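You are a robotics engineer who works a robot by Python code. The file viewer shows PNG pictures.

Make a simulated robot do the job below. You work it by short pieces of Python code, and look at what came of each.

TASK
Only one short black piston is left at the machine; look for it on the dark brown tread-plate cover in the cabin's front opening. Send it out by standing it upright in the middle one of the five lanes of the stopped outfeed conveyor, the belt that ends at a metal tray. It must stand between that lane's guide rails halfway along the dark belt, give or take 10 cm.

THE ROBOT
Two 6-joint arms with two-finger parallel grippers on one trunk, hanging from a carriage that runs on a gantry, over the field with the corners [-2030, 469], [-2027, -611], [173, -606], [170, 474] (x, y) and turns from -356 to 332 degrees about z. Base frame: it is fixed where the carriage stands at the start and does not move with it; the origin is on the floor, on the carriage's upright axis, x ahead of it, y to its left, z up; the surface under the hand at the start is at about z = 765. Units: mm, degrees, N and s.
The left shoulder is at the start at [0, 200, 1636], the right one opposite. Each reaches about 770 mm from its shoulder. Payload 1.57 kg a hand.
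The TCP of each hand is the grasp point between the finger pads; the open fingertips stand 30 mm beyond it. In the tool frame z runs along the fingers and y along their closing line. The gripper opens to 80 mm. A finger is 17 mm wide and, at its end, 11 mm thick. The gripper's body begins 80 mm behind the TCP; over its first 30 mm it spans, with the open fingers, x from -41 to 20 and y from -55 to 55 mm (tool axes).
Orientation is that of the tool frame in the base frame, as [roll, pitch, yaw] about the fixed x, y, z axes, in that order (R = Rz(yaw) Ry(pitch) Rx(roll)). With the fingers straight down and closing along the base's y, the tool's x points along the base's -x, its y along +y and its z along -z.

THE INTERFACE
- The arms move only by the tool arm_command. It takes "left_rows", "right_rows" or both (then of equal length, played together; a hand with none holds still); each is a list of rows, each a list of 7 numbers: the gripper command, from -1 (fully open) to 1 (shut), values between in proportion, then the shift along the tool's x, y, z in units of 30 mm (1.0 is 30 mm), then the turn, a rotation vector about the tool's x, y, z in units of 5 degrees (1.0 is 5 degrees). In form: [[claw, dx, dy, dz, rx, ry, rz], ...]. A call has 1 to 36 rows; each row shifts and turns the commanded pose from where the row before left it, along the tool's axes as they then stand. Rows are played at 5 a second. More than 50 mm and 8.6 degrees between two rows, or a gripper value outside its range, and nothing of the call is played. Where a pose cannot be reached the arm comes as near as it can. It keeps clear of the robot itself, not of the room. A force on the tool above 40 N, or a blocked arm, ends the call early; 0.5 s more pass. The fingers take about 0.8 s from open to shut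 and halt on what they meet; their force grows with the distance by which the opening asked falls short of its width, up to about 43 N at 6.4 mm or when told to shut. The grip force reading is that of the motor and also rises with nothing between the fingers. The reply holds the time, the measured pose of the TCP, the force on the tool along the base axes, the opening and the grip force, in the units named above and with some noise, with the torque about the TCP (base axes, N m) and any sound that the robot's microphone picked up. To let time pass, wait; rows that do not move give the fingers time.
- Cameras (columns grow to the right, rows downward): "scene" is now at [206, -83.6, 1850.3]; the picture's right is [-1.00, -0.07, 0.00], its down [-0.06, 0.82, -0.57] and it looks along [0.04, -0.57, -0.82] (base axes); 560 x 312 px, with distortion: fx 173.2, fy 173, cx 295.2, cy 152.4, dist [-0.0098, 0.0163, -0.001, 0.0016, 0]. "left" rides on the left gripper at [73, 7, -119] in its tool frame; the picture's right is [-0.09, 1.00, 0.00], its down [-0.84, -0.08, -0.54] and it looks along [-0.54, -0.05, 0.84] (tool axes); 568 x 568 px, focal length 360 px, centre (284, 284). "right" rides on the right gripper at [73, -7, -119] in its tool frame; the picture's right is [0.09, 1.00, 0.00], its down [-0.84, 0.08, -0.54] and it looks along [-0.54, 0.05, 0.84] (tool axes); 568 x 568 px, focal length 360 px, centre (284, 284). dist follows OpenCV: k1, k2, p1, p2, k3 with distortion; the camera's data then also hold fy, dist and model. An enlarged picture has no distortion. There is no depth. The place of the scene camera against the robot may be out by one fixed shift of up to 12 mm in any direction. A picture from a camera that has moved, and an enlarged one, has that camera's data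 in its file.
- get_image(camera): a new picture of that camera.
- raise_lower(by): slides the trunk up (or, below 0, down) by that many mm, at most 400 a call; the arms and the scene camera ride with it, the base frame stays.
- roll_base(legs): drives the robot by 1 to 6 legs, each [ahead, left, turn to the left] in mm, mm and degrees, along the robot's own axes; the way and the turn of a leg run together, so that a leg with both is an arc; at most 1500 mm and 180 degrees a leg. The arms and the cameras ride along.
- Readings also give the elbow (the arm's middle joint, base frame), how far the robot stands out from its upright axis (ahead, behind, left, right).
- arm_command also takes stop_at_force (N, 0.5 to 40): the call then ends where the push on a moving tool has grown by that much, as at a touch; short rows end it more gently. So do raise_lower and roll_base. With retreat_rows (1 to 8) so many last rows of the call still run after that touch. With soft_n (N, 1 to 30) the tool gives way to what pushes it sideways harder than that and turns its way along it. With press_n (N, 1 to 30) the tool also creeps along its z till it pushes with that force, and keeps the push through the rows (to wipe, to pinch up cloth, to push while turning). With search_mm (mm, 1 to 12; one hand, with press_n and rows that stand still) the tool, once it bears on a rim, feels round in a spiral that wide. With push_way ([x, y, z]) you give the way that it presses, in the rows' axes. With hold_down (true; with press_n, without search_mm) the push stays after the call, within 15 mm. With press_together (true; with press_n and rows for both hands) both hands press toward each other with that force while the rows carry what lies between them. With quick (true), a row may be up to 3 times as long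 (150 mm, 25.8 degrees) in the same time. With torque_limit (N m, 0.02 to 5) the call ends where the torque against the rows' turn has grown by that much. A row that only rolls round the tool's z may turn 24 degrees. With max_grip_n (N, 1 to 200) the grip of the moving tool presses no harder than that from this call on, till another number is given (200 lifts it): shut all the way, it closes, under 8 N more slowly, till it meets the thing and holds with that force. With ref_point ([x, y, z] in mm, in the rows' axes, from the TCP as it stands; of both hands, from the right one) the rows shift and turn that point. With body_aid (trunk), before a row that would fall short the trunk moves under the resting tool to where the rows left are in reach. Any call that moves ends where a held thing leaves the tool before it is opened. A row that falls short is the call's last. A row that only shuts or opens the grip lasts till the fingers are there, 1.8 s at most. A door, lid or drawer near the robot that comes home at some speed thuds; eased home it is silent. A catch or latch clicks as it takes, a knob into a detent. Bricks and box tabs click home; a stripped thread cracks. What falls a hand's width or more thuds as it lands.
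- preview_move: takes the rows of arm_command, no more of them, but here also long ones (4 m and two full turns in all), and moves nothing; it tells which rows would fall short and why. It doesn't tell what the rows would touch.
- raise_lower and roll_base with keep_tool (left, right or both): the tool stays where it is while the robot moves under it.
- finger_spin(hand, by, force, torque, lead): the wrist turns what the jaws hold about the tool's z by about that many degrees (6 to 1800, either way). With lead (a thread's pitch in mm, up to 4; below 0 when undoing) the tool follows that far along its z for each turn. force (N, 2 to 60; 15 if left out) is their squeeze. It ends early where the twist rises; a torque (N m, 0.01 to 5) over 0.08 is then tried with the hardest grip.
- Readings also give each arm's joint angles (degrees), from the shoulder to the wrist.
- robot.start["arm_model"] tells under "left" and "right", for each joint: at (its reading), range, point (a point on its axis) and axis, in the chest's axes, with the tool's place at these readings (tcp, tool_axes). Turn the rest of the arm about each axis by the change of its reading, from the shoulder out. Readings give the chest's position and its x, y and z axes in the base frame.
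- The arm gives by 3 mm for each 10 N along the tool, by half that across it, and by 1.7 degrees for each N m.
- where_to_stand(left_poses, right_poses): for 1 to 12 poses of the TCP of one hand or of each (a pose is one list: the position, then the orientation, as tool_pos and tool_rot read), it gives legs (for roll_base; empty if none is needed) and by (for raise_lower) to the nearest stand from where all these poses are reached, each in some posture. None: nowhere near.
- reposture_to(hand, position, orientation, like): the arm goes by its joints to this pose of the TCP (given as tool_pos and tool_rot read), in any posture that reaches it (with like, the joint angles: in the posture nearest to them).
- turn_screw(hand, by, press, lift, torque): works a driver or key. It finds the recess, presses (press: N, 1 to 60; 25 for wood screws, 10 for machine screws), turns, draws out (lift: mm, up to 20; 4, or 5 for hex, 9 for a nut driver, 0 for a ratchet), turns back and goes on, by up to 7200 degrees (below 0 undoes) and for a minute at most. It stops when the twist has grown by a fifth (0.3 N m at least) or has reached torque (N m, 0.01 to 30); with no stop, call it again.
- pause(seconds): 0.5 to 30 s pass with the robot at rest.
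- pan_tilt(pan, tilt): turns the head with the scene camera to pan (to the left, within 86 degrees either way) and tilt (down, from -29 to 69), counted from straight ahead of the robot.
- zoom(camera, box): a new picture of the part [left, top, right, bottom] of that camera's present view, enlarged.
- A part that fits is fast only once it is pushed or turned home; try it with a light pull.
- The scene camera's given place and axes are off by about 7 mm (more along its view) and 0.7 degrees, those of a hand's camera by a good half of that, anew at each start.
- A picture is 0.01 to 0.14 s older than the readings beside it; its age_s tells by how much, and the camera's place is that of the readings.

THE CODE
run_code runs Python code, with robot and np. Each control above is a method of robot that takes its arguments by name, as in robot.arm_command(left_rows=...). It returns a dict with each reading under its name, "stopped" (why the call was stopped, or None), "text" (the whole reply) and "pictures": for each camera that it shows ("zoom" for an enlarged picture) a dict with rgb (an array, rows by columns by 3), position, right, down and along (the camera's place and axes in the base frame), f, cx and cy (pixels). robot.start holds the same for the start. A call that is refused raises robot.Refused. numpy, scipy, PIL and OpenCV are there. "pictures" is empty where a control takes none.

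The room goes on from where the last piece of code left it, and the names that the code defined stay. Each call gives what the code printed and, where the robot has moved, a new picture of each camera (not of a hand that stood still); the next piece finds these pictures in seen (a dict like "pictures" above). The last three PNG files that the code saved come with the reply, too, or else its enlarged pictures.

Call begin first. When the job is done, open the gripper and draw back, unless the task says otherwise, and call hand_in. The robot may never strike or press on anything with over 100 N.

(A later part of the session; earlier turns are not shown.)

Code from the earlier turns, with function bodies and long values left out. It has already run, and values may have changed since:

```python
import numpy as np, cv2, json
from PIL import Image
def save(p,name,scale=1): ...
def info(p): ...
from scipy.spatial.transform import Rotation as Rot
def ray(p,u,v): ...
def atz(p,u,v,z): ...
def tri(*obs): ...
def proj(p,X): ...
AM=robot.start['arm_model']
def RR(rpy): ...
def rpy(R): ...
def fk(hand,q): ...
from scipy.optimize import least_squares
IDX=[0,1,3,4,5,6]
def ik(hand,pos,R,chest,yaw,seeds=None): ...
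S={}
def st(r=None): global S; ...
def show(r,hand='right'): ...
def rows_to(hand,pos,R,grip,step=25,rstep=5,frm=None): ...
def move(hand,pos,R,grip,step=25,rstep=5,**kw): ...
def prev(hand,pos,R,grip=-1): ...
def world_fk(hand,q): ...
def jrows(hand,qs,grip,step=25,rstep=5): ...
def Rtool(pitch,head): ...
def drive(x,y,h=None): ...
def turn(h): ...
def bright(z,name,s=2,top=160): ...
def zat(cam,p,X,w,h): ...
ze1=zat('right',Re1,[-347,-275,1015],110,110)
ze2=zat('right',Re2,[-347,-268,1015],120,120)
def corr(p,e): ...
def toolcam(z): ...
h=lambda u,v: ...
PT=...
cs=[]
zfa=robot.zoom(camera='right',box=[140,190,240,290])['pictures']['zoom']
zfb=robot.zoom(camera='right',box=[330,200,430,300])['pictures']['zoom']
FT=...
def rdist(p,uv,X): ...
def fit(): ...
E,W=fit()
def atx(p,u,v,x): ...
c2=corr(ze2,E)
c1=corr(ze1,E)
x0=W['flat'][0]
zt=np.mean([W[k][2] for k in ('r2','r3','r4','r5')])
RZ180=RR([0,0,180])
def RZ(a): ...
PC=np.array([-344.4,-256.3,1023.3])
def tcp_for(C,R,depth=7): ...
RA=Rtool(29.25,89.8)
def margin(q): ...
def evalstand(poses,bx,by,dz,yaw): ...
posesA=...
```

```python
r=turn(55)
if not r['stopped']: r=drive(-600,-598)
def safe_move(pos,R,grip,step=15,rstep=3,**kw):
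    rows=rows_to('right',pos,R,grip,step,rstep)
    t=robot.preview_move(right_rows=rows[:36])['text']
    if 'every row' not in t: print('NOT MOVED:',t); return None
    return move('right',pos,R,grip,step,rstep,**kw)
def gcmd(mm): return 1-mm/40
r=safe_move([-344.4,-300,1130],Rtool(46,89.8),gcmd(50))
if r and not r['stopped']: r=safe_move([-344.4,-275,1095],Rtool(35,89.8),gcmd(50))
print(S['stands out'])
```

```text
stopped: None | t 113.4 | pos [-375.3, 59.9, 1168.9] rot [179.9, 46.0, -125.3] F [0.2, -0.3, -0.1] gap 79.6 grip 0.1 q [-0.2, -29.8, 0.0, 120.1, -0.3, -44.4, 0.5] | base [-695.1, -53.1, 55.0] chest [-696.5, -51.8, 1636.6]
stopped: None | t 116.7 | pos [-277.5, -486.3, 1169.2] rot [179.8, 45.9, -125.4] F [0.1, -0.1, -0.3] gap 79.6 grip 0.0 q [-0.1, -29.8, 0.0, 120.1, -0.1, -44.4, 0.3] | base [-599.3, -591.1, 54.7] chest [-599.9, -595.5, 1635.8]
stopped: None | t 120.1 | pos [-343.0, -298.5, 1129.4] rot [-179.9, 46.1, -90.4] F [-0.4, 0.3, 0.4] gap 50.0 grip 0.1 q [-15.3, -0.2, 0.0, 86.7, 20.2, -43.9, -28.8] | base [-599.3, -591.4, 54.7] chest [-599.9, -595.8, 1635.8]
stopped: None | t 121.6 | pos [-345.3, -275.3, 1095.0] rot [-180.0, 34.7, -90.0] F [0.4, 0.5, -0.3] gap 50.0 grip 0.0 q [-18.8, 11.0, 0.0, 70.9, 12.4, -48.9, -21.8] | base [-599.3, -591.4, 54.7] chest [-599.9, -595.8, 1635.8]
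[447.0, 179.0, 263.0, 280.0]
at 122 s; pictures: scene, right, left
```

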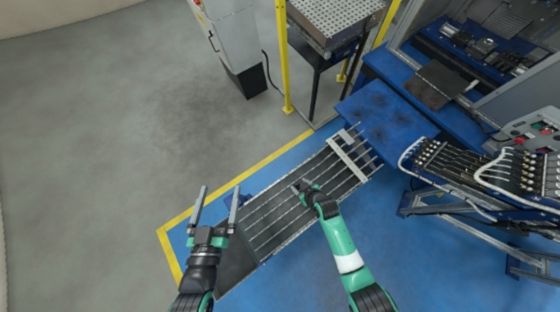

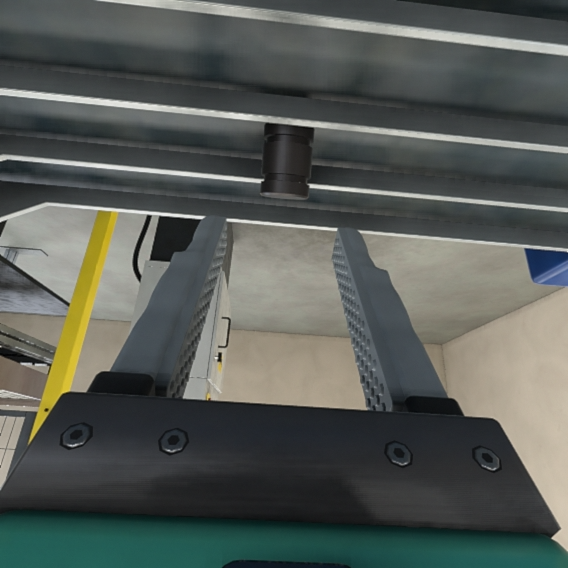

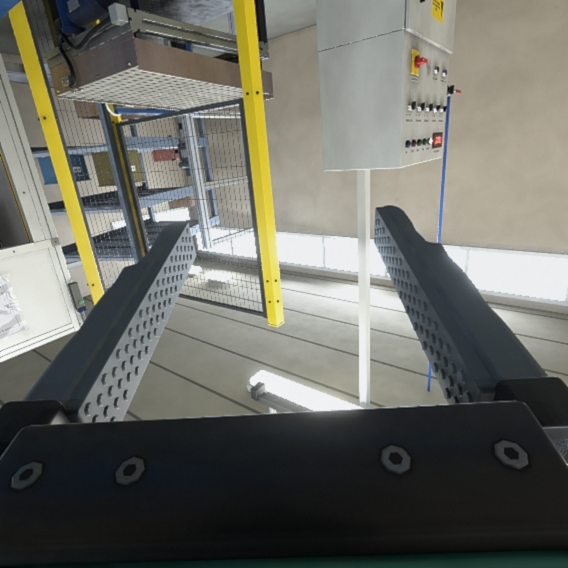

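```python
RAILS=[-188.3,-233.3,-278.4,-323.5,-368.5,-413.5]; ZT=1020; ZB=1001
def overlay(z,C,axis,name,s=2,top=220,rails=True,L=36,rad=12.75):
    c=corr(z,E)
    im=np.asarray(z['rgb']).astype(float); im=(np.clip(im/top,0,1)**0.7*255).astype(np.uint8)
    im=cv2.resize(im,None,fx=s,fy=s,interpolation=cv2.INTER_CUBIC)
    def pl(P,col):
        uv=np.array([proj(c,X) for X in P])*s
        cv2.polylines(im,[np.round(uv*8).astype(np.int32)],False,col,1,cv2.LINE_AA,3)
    if rails:
        for y in RAILS:
            for dy in (-2,2): pl([[x,y+dy,ZT] for x in np.linspace(-420,-270,8)],(0,160,255))
    if C is not None:
        a=np.array(axis,float); a/=np.linalg.norm(a); u=np.cross(a,[1,0,0]); u/=np.linalg.norm(u); v=np.cross(a,u)
        for k in (-1,1):
            pl([np.array(C)+a*k*(L/2-1)+rad*(u*np.cos(t)+v*np.sin(t)) for t in np.linspace(0,2*np.pi,50)],(255,0,0))
    Image.fromarray(im).save(name)
AX=np.array([0,18.8,30.7]); AX/=np.linalg.norm(AX)
p=robot.get_image(camera='right')['pictures']['right']
zf1=zat('right',p,PC,150,150); overlay(zf1,PC,AX,'a.png')
r=safe_move(tcp_for(PC,RA)+[0,0,35]-RA[:,2]*0,RA,gcmd(50),step=6,rstep=1.5)
p=robot.get_image(camera='right')['pictures']['right']
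zf2=zat('right',p,PC,170,170); overlay(zf2,PC,AX,'b.png')
```

```text
stopped: None | t 122.8 | pos [-345.2, -269.4, 1077.0] rot [-179.7, 29.5, -89.9] F [0.6, -0.9, -0.6] gap 50.0 grip 0.0 q [-20.1, 17.1, 0.0, 60.4, 9.5, -49.1, -19.6] | base [-599.3, -591.4, 54.7] chest [-599.9, -595.8, 1635.8]
at 123 s; pictures: scene, right, a.png, b.png
```

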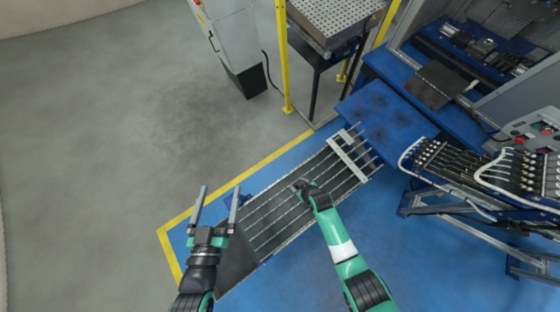

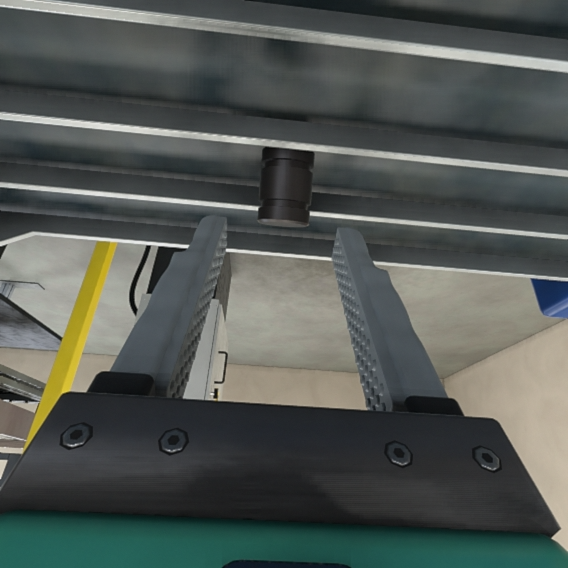

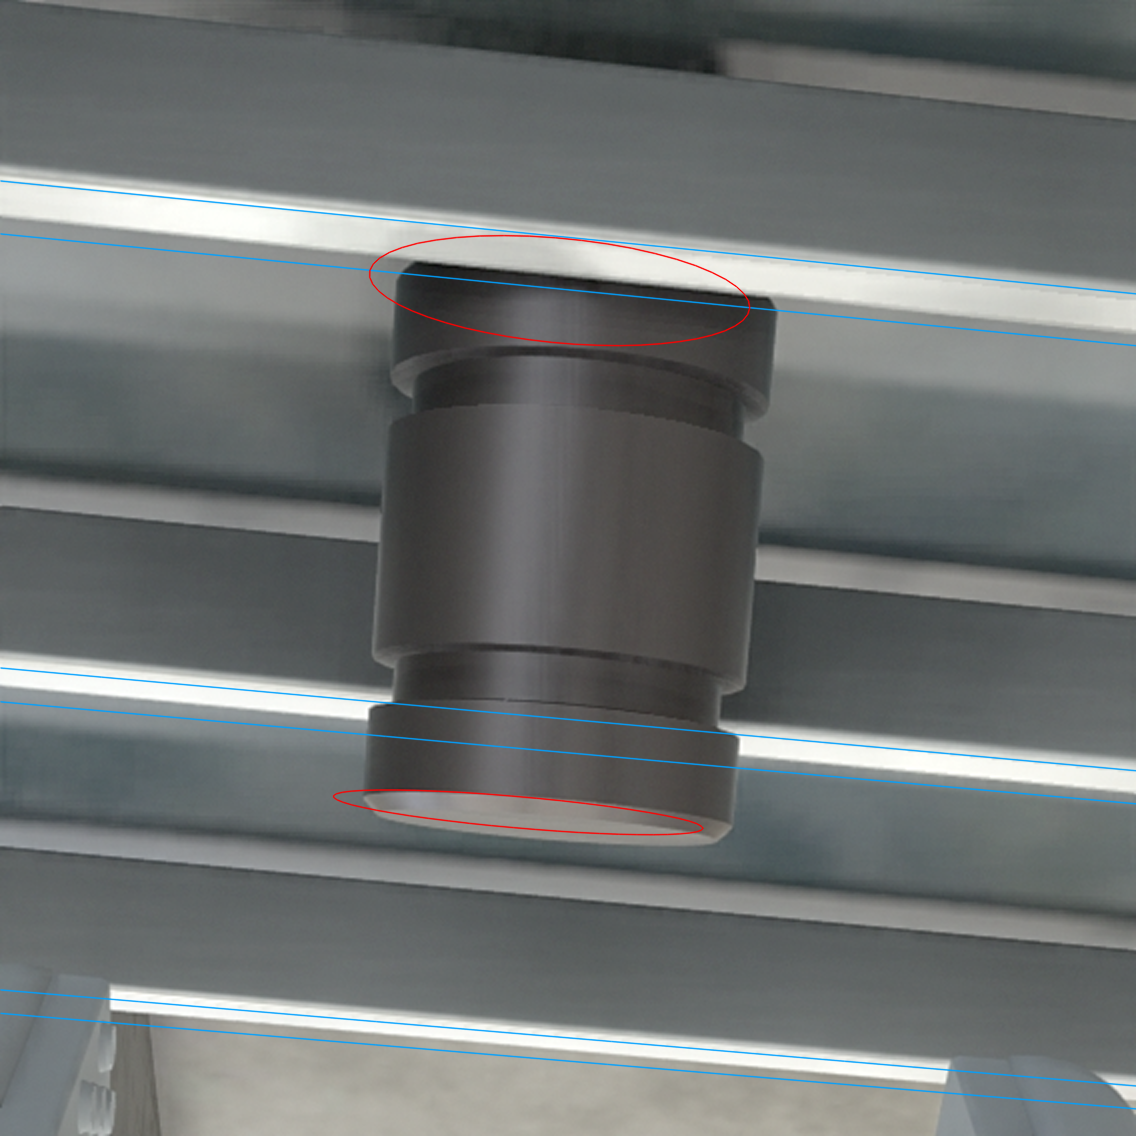

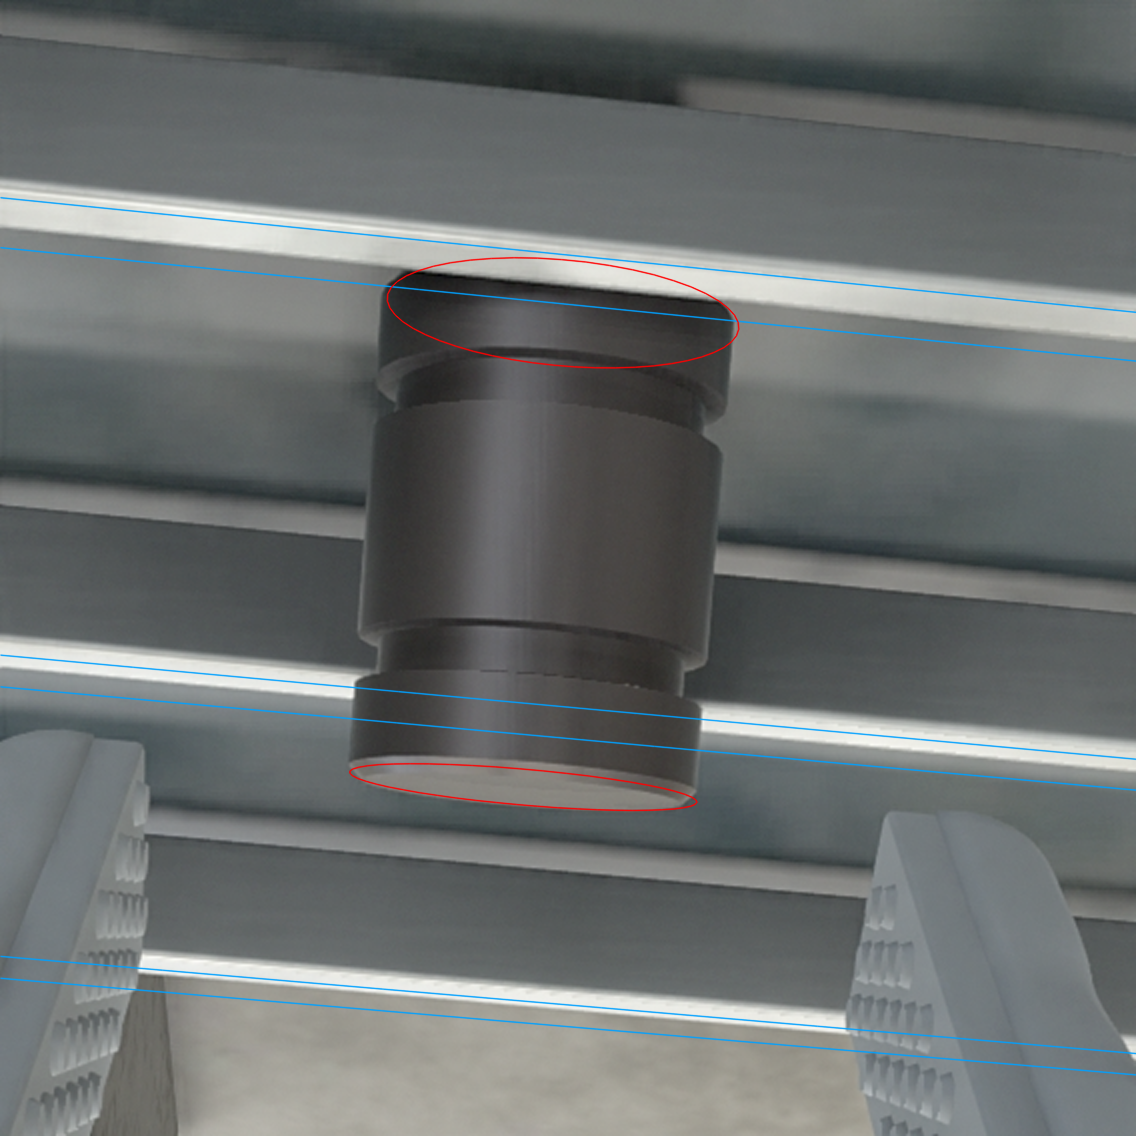

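```python
def avg_pose(n=3):
    P=[];Q=[]
    for i in range(n):
        r=st(robot.pause(seconds=0.5)); P.append(r['right_tool_pos']); Q.append(Rot.from_euler('xyz',r['right_tool_rot'],degrees=True).as_quat())
    Rm=Rot.from_quat(Q).mean(); S['right_tool_pos']=np.mean(P,0).round(2).tolist(); S['right_tool_rot']=Rm.as_euler('xyz',degrees=True).round(2).tolist()
    return np.array(S['right_tool_pos']),Rm.as_matrix()
print(avg_pose()[0])
GA=tcp_for(PC+[0,0,-0.7],RA); print(GA)
r=safe_move(GA,RA,gcmd(50),step=4,rstep=1,stop_at_force=4)
print(avg_pose()[0],S['right_tool_rot'])
p=robot.get_image(camera='right')['pictures']['right']
zf3=zat('right',p,PC,170,170); overlay(zf3,PC,AX,'a.png')
```

```text
[-345.1  -269.4  1077.03]
[-344.43922895 -267.53822009 1042.66740816]
stopped: None | t 126.7 | pos [-342.6, -267.1, 1044.0] rot [179.9, 29.2, -90.6] F [-0.4, 0.6, 0.5] gap 50.0 grip 0.0 q [-19.9, 22.5, 0.0, 42.8, 11.9, -37.5, -22.5] | base [-599.3, -591.4, 54.7] chest [-599.9, -595.8, 1635.8]
[-342.57 -267.17 1043.9 ] [-180.0, 29.13, -90.6]
at 128 s; pictures: scene, right, a.png
```

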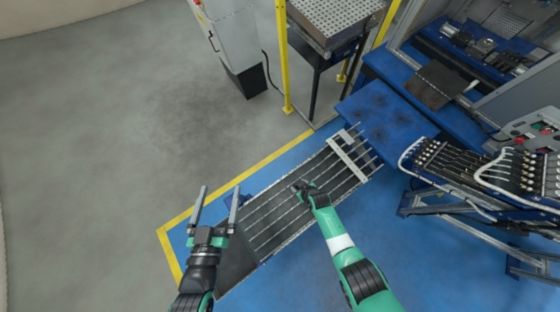

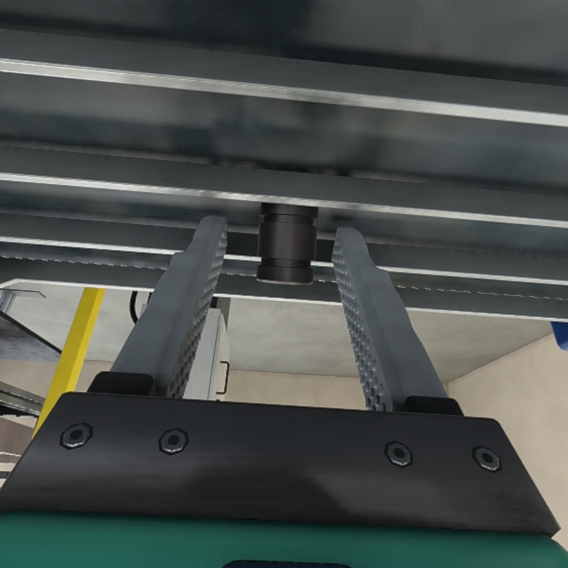

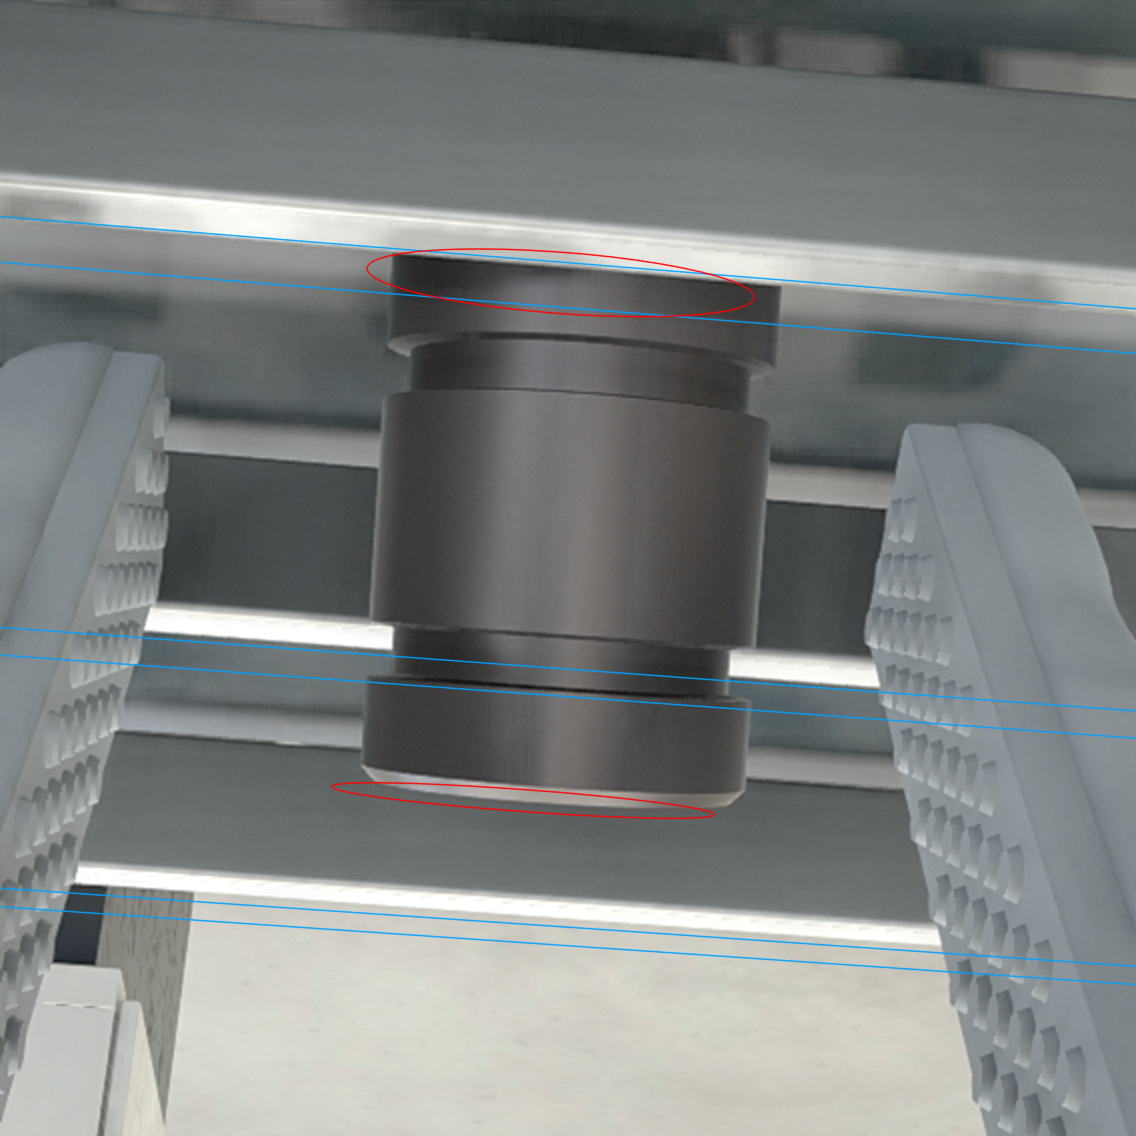

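```python
def nudge(dw,grip,n=1,hold=1,**kw):
    R=RR(S['right_tool_rot']); d=R.T@np.array(dw,float)/n/30
    r=st(robot.arm_command(right_rows=[[grip]+[float(x) for x in d]+[0,0,0]]*n+[[grip,0,0,0,0,0,0]]*hold,**kw)); show(r); return r
R=RR(S['right_tool_rot'])
nudge(R[:,1]*2.9+np.array([0,0,-1.8]),gcmd(50),n=2)
nudge([0,0,0],gcmd(36),hold=3)
p=robot.get_image(camera='right')['pictures']['right']
zf4=zat('right',p,PC,170,170); overlay(zf4,PC,AX,'a.png')
```

```text
stopped: None | t 129.0 | pos [-345.8, -266.0, 1042.3] rot [-180.0, 29.1, -90.6] F [-0.7, 0.5, 0.2] gap 50.0 grip 0.0 q [-20.4, 22.9, 0.0, 41.6, 11.7, -36.7, -22.0] | base [-599.3, -591.4, 54.7] chest [-599.9, -595.8, 1635.8]
stopped: None | t 130.1 | pos [-345.6, -266.1, 1042.1] rot [179.4, 29.4, -90.7] F [1.0, 0.9, -0.1] gap 35.6 grip 0.0 q [-20.1, 22.8, 0.0, 41.6, 12.7, -36.5, -22.8] | base [-599.3, -591.4, 54.7] chest [-599.9, -595.8, 1635.8]
at 130 s; pictures: scene, right, a.png
```

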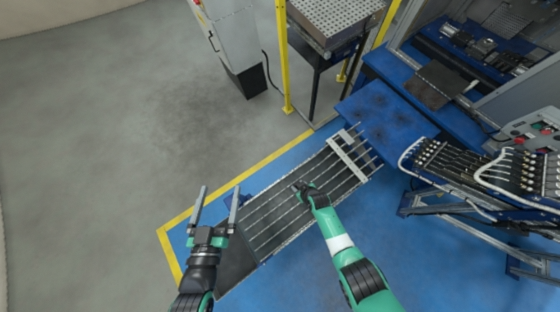

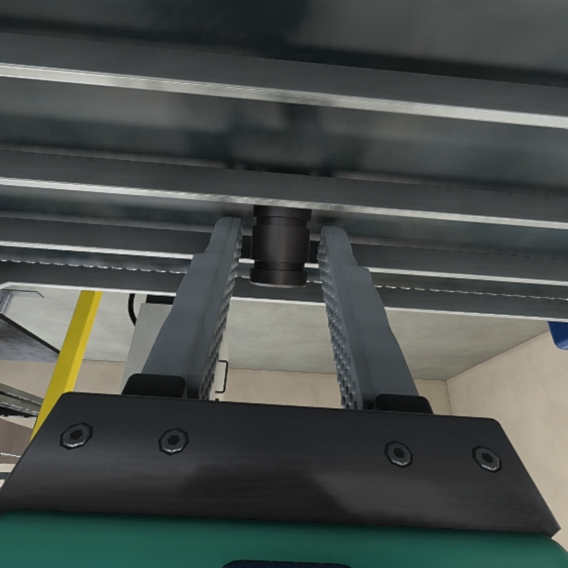

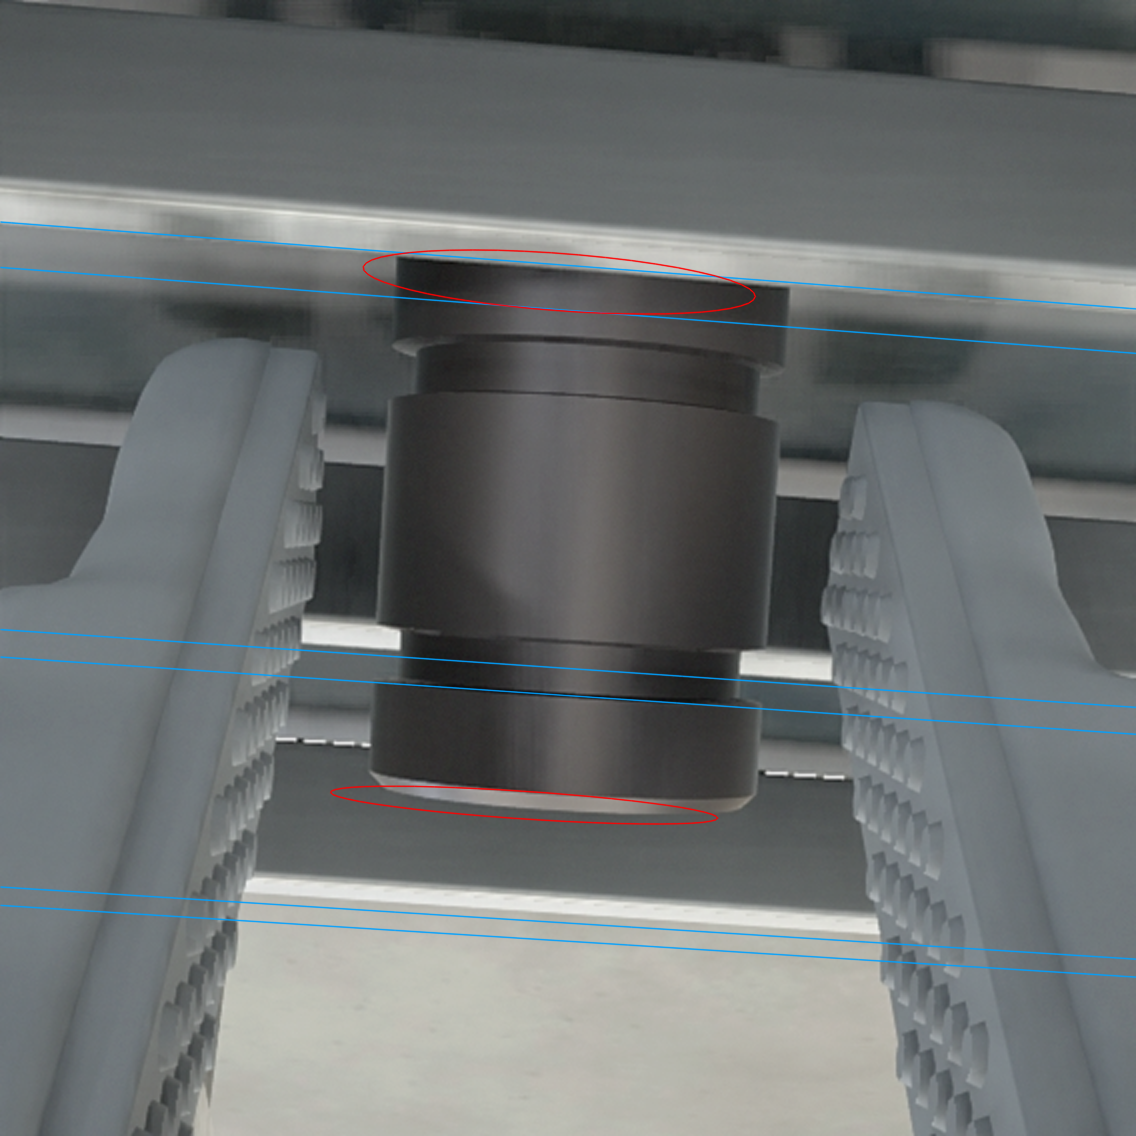

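```python
show(st(robot.arm_command(right_rows=[[1,0,0,0,0,0,0]]*4,max_grip_n=12)))
show(st(robot.arm_command(right_rows=[[1,0,0,0,0,0,0]]*4,max_grip_n=200)))
show(st(robot.pause(seconds=0.8)))
BOX=[200,165,360,325]
zg3=robot.zoom(camera='right',box=BOX)['pictures']['zoom']; overlay(zg3,PC,AX,'a.png',s=1)
GRA=dict(pos=np.array(S['right_tool_pos']),R=RR(S['right_tool_rot']))
```

```text
stopped: None | t 131.9 | pos [-345.4, -266.0, 1042.2] rot [179.4, 29.4, -90.7] F [0.3, 0.1, 0.5] gap 25.3 grip 12.5 q [-20.1, 22.8, 0.0, 41.6, 12.7, -36.5, -22.8] | base [-599.3, -591.4, 54.7] chest [-599.9, -595.8, 1635.8]
stopped: None | t 132.8 | pos [-345.4, -266.0, 1042.2] rot [179.4, 29.4, -90.7] F [-0.6, -0.2, 0.5] gap 24.5 grip 41.2 q [-20.1, 22.8, 0.0, 41.6, 12.6, -36.5, -22.8] | base [-599.3, -591.4, 54.7] chest [-599.9, -595.8, 1635.8]
stopped: None | t 133.6 | pos [-345.4, -266.0, 1042.2] rot [179.4, 29.4, -90.7] F [1.0, -0.8, -0.7] gap 24.5 grip 41.3 q [-20.1, 22.8, 0.0, 41.6, 12.7, -36.5, -22.8] | base [-599.3, -591.4, 54.7] chest [-599.9, -595.8, 1635.8]
at 134 s; pictures: scene, right, a.png
```

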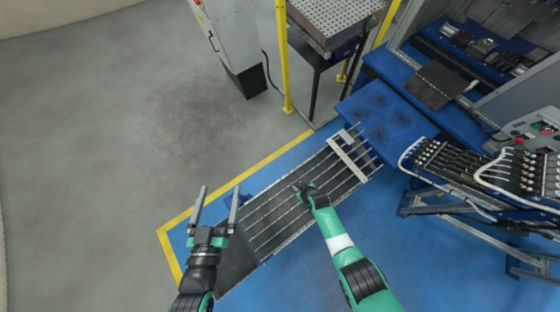

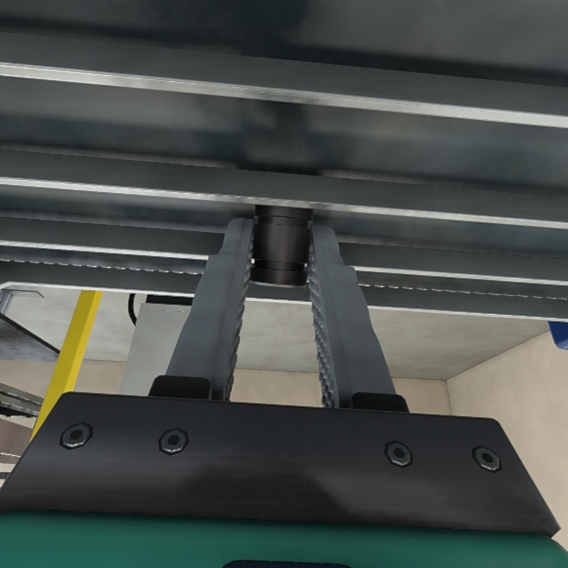

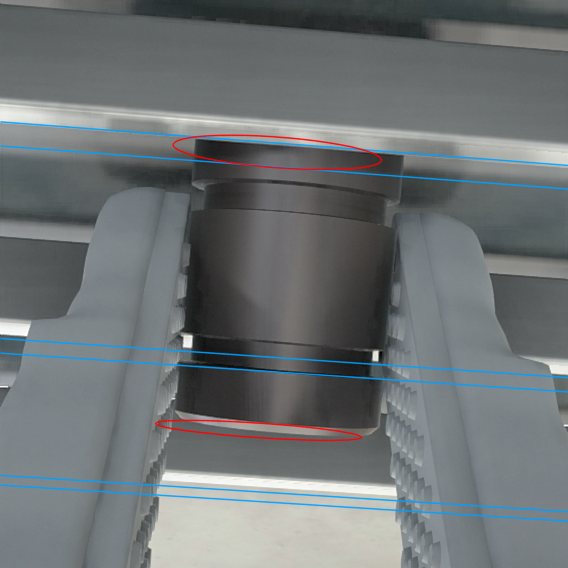

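```python
nudge([0,1.5,5],1,n=2,hold=0,stop_at_force=8)
nudge([0,0,30],1,n=6,hold=2)
zg4=robot.zoom(camera='right',box=BOX)['pictures']['zoom']
# piston pose in the tool frame, as assumed at the grip
CTOOL=GRA['R'].T@(PC-GRA['pos']); ATOOL=GRA['R'].T@AX; CTOOL[1]=0; ATOOL[1]=0; print(CTOOL,ATOOL)
def overlay_tool(z,C,A,name,s=2,top=220,L=36,rad=12.75):
    c=corr(toolcam(z),E)
    im=np.asarray(z['rgb']).astype(float); im=(np.clip(im/top,0,1)**0.7*255).astype(np.uint8)
    im=cv2.resize(im,None,fx=s,fy=s,interpolation=cv2.INTER_CUBIC)
    a=np.array(A,float); a/=np.linalg.norm(a); v=np.array([0,1.,0]); u=np.cross(v,a)
    for k in (-1,1):
        P=[np.array(C)+a*k*(L/2-1)+rad*(u*np.cos(t)+v*np.sin(t)) for t in np.linspace(0,2*np.pi,50)]
        uv=np.array([proj(c,X) for X in P])*s
        cv2.polylines(im,[np.round(uv*8).astype(np.int32)],False,(255,0,0),1,cv2.LINE_AA,3)
    Image.fromarray(im).save(name)
overlay_tool(zg4,CTOOL,ATOOL,'a.png')
```

```text
stopped: None | t 135.3 | pos [-346.0, -263.3, 1046.5] rot [179.4, 29.4, -90.7] F [0.2, 0.4, -1.8] gap 24.5 grip 41.3 q [-20.3, 22.7, 0.0, 43.1, 12.1, -37.9, -22.0] | base [-599.3, -591.4, 54.7] chest [-599.9, -595.8, 1635.8]
stopped: None | t 137.0 | pos [-345.3, -262.8, 1076.1] rot [179.4, 29.4, -90.7] F [1.2, -0.6, -1.7] gap 24.5 grip 41.5 q [-20.3, 18.5, 0.0, 58.3, 9.9, -48.7, -19.0] | base [-599.3, -591.4, 54.7] chest [-599.9, -595.8, 1635.8]
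[ 0.81729404  0.         21.22295516] [-0.87358866  0.         -0.48652971]
at 137 s; pictures: scene, right, a.png
```

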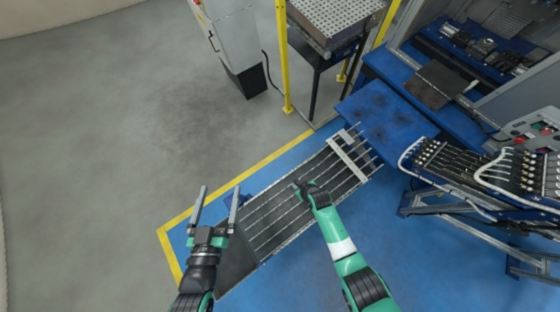

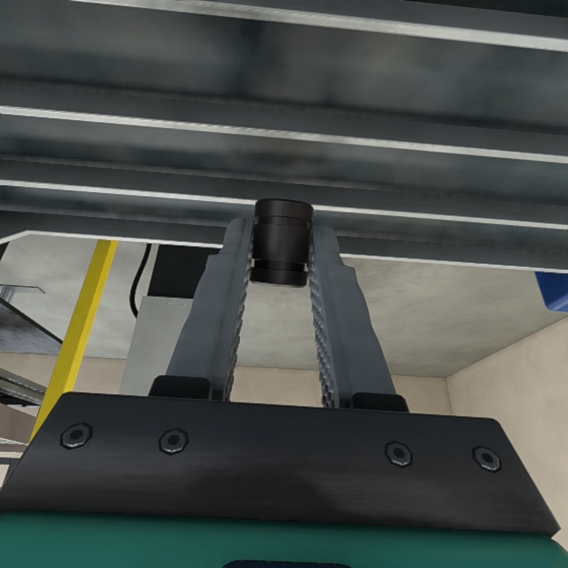

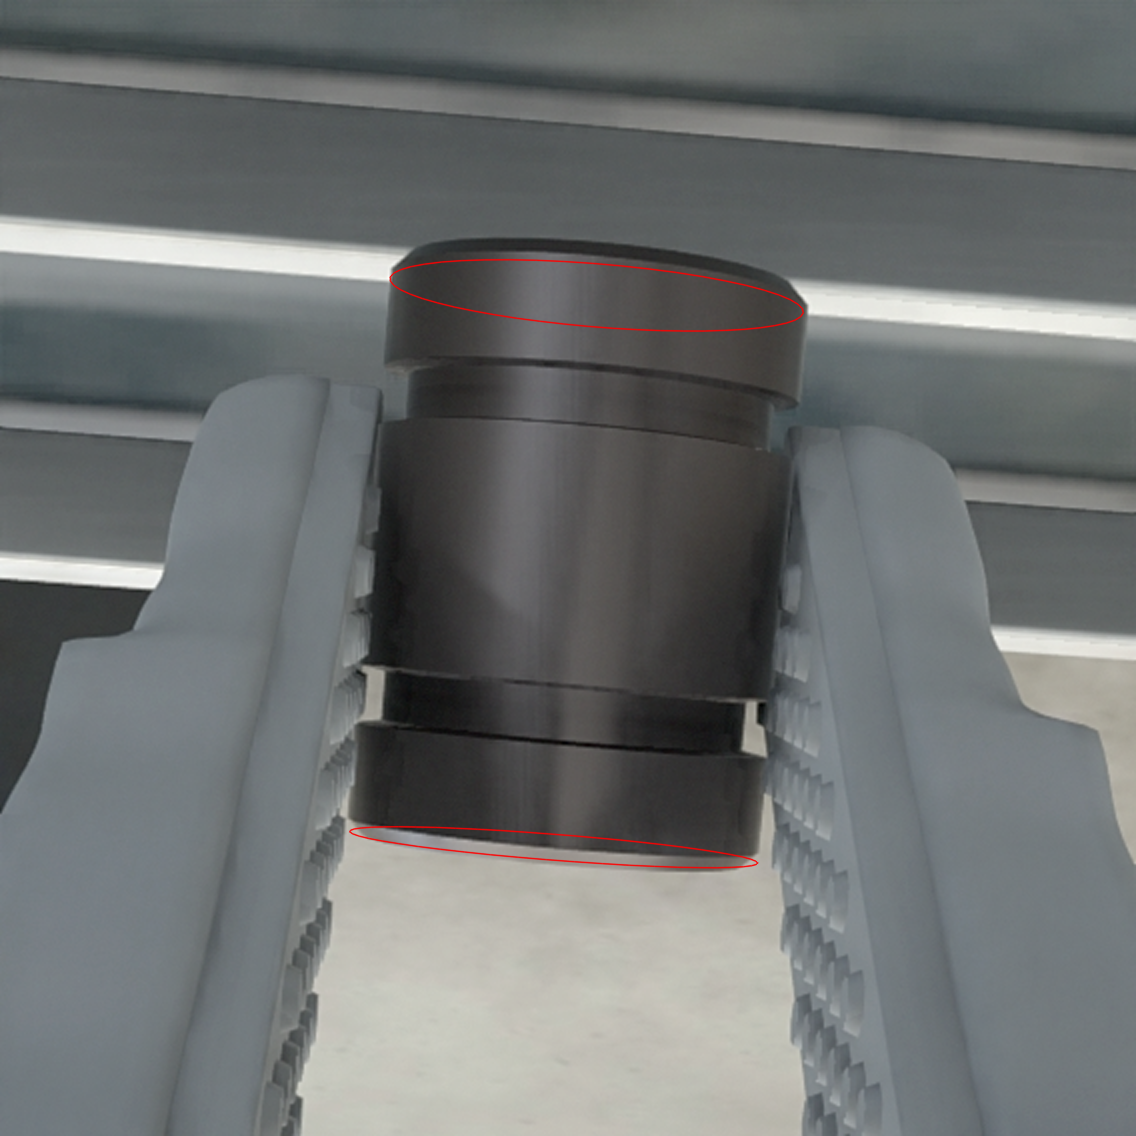

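```python
CTOOL=np.array([1.2,0,21.4])
RA=Rtool(29.1,89.8)
r=safe_move([-345,-311,1074],RA,1,step=6,rstep=1)
if r and not r['stopped']:
    rows=[[1,0,0,0,0,0,6/5]]*30
    t=robot.preview_move(right_rows=rows)['text']; print(t)
    if 'every row' in t:
        r=st(robot.arm_command(right_rows=rows+[[1,0,0,0,0,0,0]]*2)); show(r)
R=RR(S['right_tool_rot']); C=np.array(S['right_tool_pos'])+R@CTOOL; print('piston centre',C,'axis',R@ATOOL)
zg5=robot.zoom(camera='right',box=[160,125,400,365])['pictures']['zoom']; overlay(zg5,C,R@ATOOL,'a.png')
```

```text
stopped: None | t 139.3 | pos [-345.1, -312.6, 1075.3] rot [180.0, 29.1, -90.1] F [0.2, -0.3, -1.3] gap 24.5 grip 41.4 q [-17.9, 8.0, 0.0, 73.2, 10.4, -53.7, -21.4] | base [-599.3, -591.4, 54.7] chest [-599.9, -595.8, 1635.8]
every row is in reach
stopped: None | t 145.8 | pos [-345.5, -312.5, 1075.5] rot [179.7, -28.8, 90.3] F [0.0, 0.4, -1.2] gap 24.5 grip 41.4 q [-18.2, 8.2, 0.0, 73.2, 9.8, -54.1, 158.9] | base [-599.3, -591.4, 54.7] chest [-599.9, -595.8, 1635.8]
piston centre [-345.44743746 -301.13861372 1057.32539852] axis [ 0.00268811 -0.99991547  0.00548884]
at 146 s; pictures: scene, right, a.png
```

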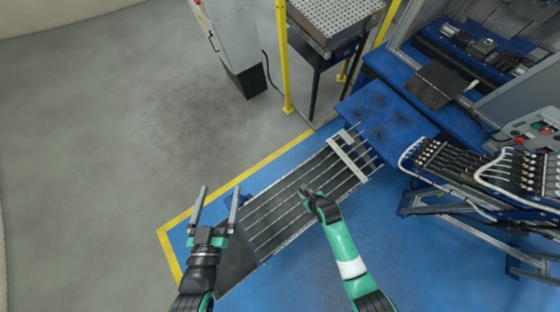

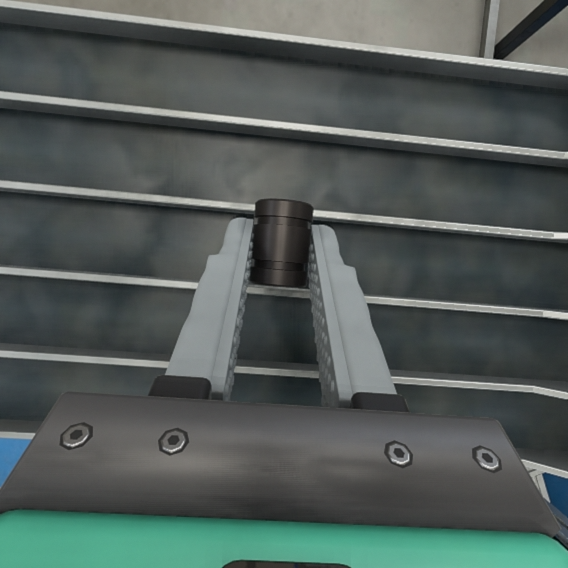

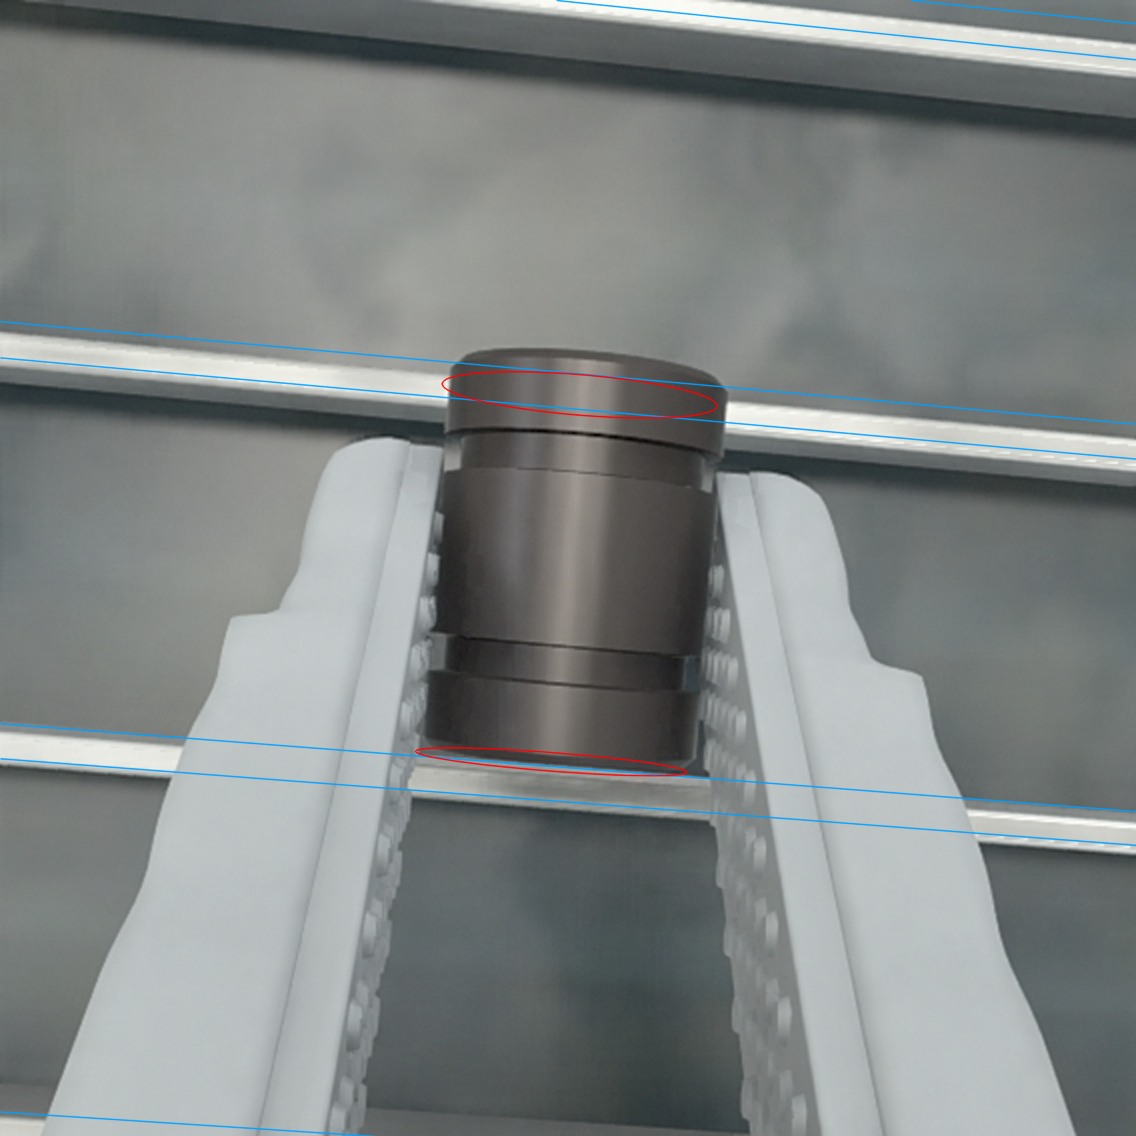

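```python
nudge([0,-1.0,-21],1,n=6,hold=2,stop_at_force=4)
def piston_now():
    R=RR(S['right_tool_rot']); return np.array(S['right_tool_pos'])+R@CTOOL, R@ATOOL
C,A=piston_now(); print(C,A)
zg6=robot.zoom(camera='right',box=[190,150,370,330])['pictures']['zoom']; overlay(zg6,C,A,'a.png')
```

```text
stopped: None | t 147.6 | pos [-346.2, -313.5, 1053.8] rot [179.8, -28.8, 90.4] F [0.9, -0.2, -1.4] gap 24.5 grip 41.6 q [-18.1, 9.7, 0.0, 65.8, 10.8, -48.2, 157.3] | base [-599.3, -591.4, 54.7] chest [-599.9, -595.8, 1635.8]
[-346.20461621 -302.13872153 1035.62525571] [ 0.00528242 -0.99990512  0.00549209]
at 148 s; pictures: scene, right, a.png
```

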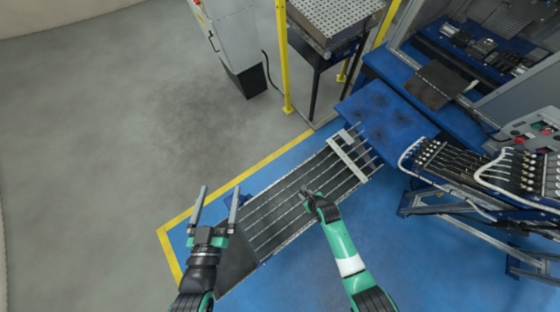

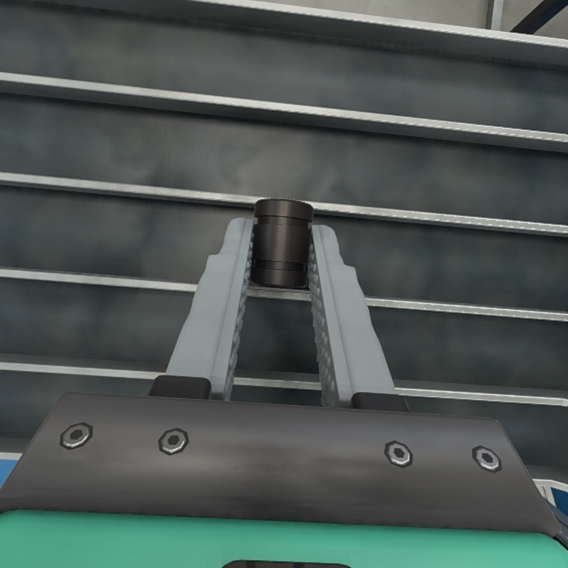

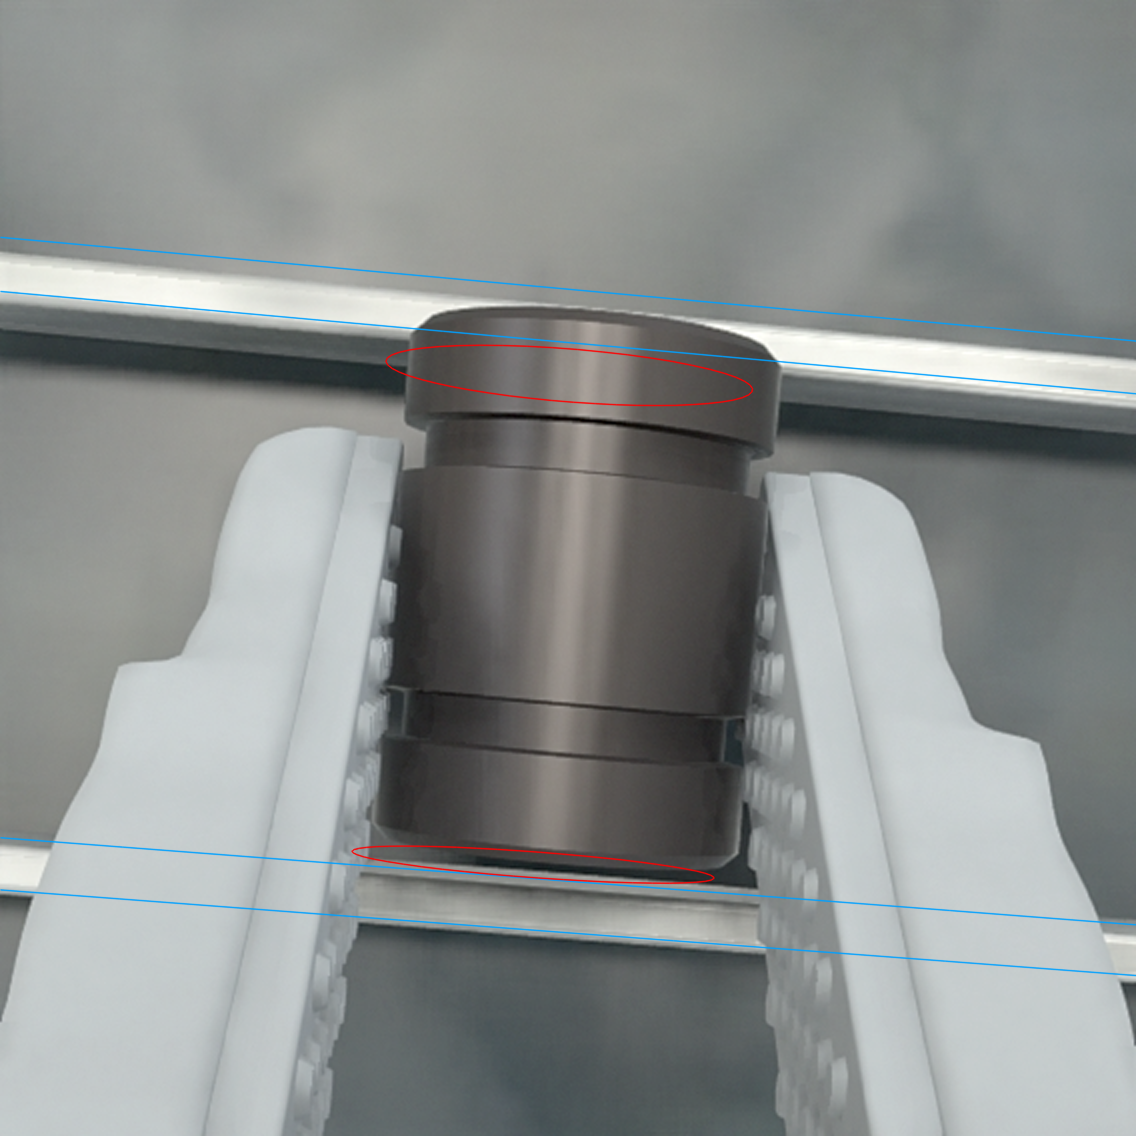

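```python
r=nudge([0,-0.5,-16],1,n=8,hold=2,stop_at_force=3)
C,A=piston_now(); print(C,A)
zg7=robot.zoom(camera='right',box=[190,150,370,330])['pictures']['zoom']; overlay(zg7,None,A,'a.png',s=1)
if not r['stopped']:
    r=nudge([0,0,-10],1,n=14,hold=0,stop_at_force=2.5)
    show(st(robot.pause(seconds=1)))
    C,A=piston_now(); print(C,A)
    zg8=robot.zoom(camera='right',box=[190,150,370,330])['pictures']['zoom']; overlay(zg8,None,A,'b.png')
```

```text
stopped: None | t 149.8 | pos [-344.4, -312.5, 1038.9] rot [179.7, -28.8, 90.3] F [0.4, 0.0, -1.5] gap 24.5 grip 41.1 q [-17.9, 11.4, 0.0, 59.1, 11.8, -43.5, 155.8] | base [-599.3, -591.4, 54.7] chest [-599.9, -595.8, 1635.8]
[-344.34743746 -301.13861372 1020.72539852] [ 0.00268811 -0.99991547  0.00548884]
stopped: stopped in row 12 (right hand): the force on the tool changed by as much as was asked; the commanded pose now lies on the row's line, as far along as the tool got | t 152.7 | pos [-344.2, -314.0, 1031.9] rot [179.7, -28.8, 90.1] F [0.0, 0.6, 0.4] gap 24.5 grip 41.1 q [-18.0, 12.2, 0.0, 56.3, 12.3, -41.5, 155.2] | base [-599.3, -591.4, 54.7] chest [-599.8, -595.8, 1635.8]
stopped: None | t 153.7 | pos [-344.2, -314.0, 1031.9] rot [179.7, -28.8, 90.2] F [0.4, 0.3, 1.1] gap 24.5 grip 41.0 q [-18.0, 12.2, 0.0, 56.3, 12.3, -41.5, 155.2] | base [-599.3, -591.4, 54.7] chest [-599.8, -595.8, 1635.8]
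[-344.12760819 -302.63872277 1013.72539852] [ 9.42921211e-04 -9.99918643e-01  5.48884219e-03]
at 154 s; pictures: scene, right, a.png, b.png
```

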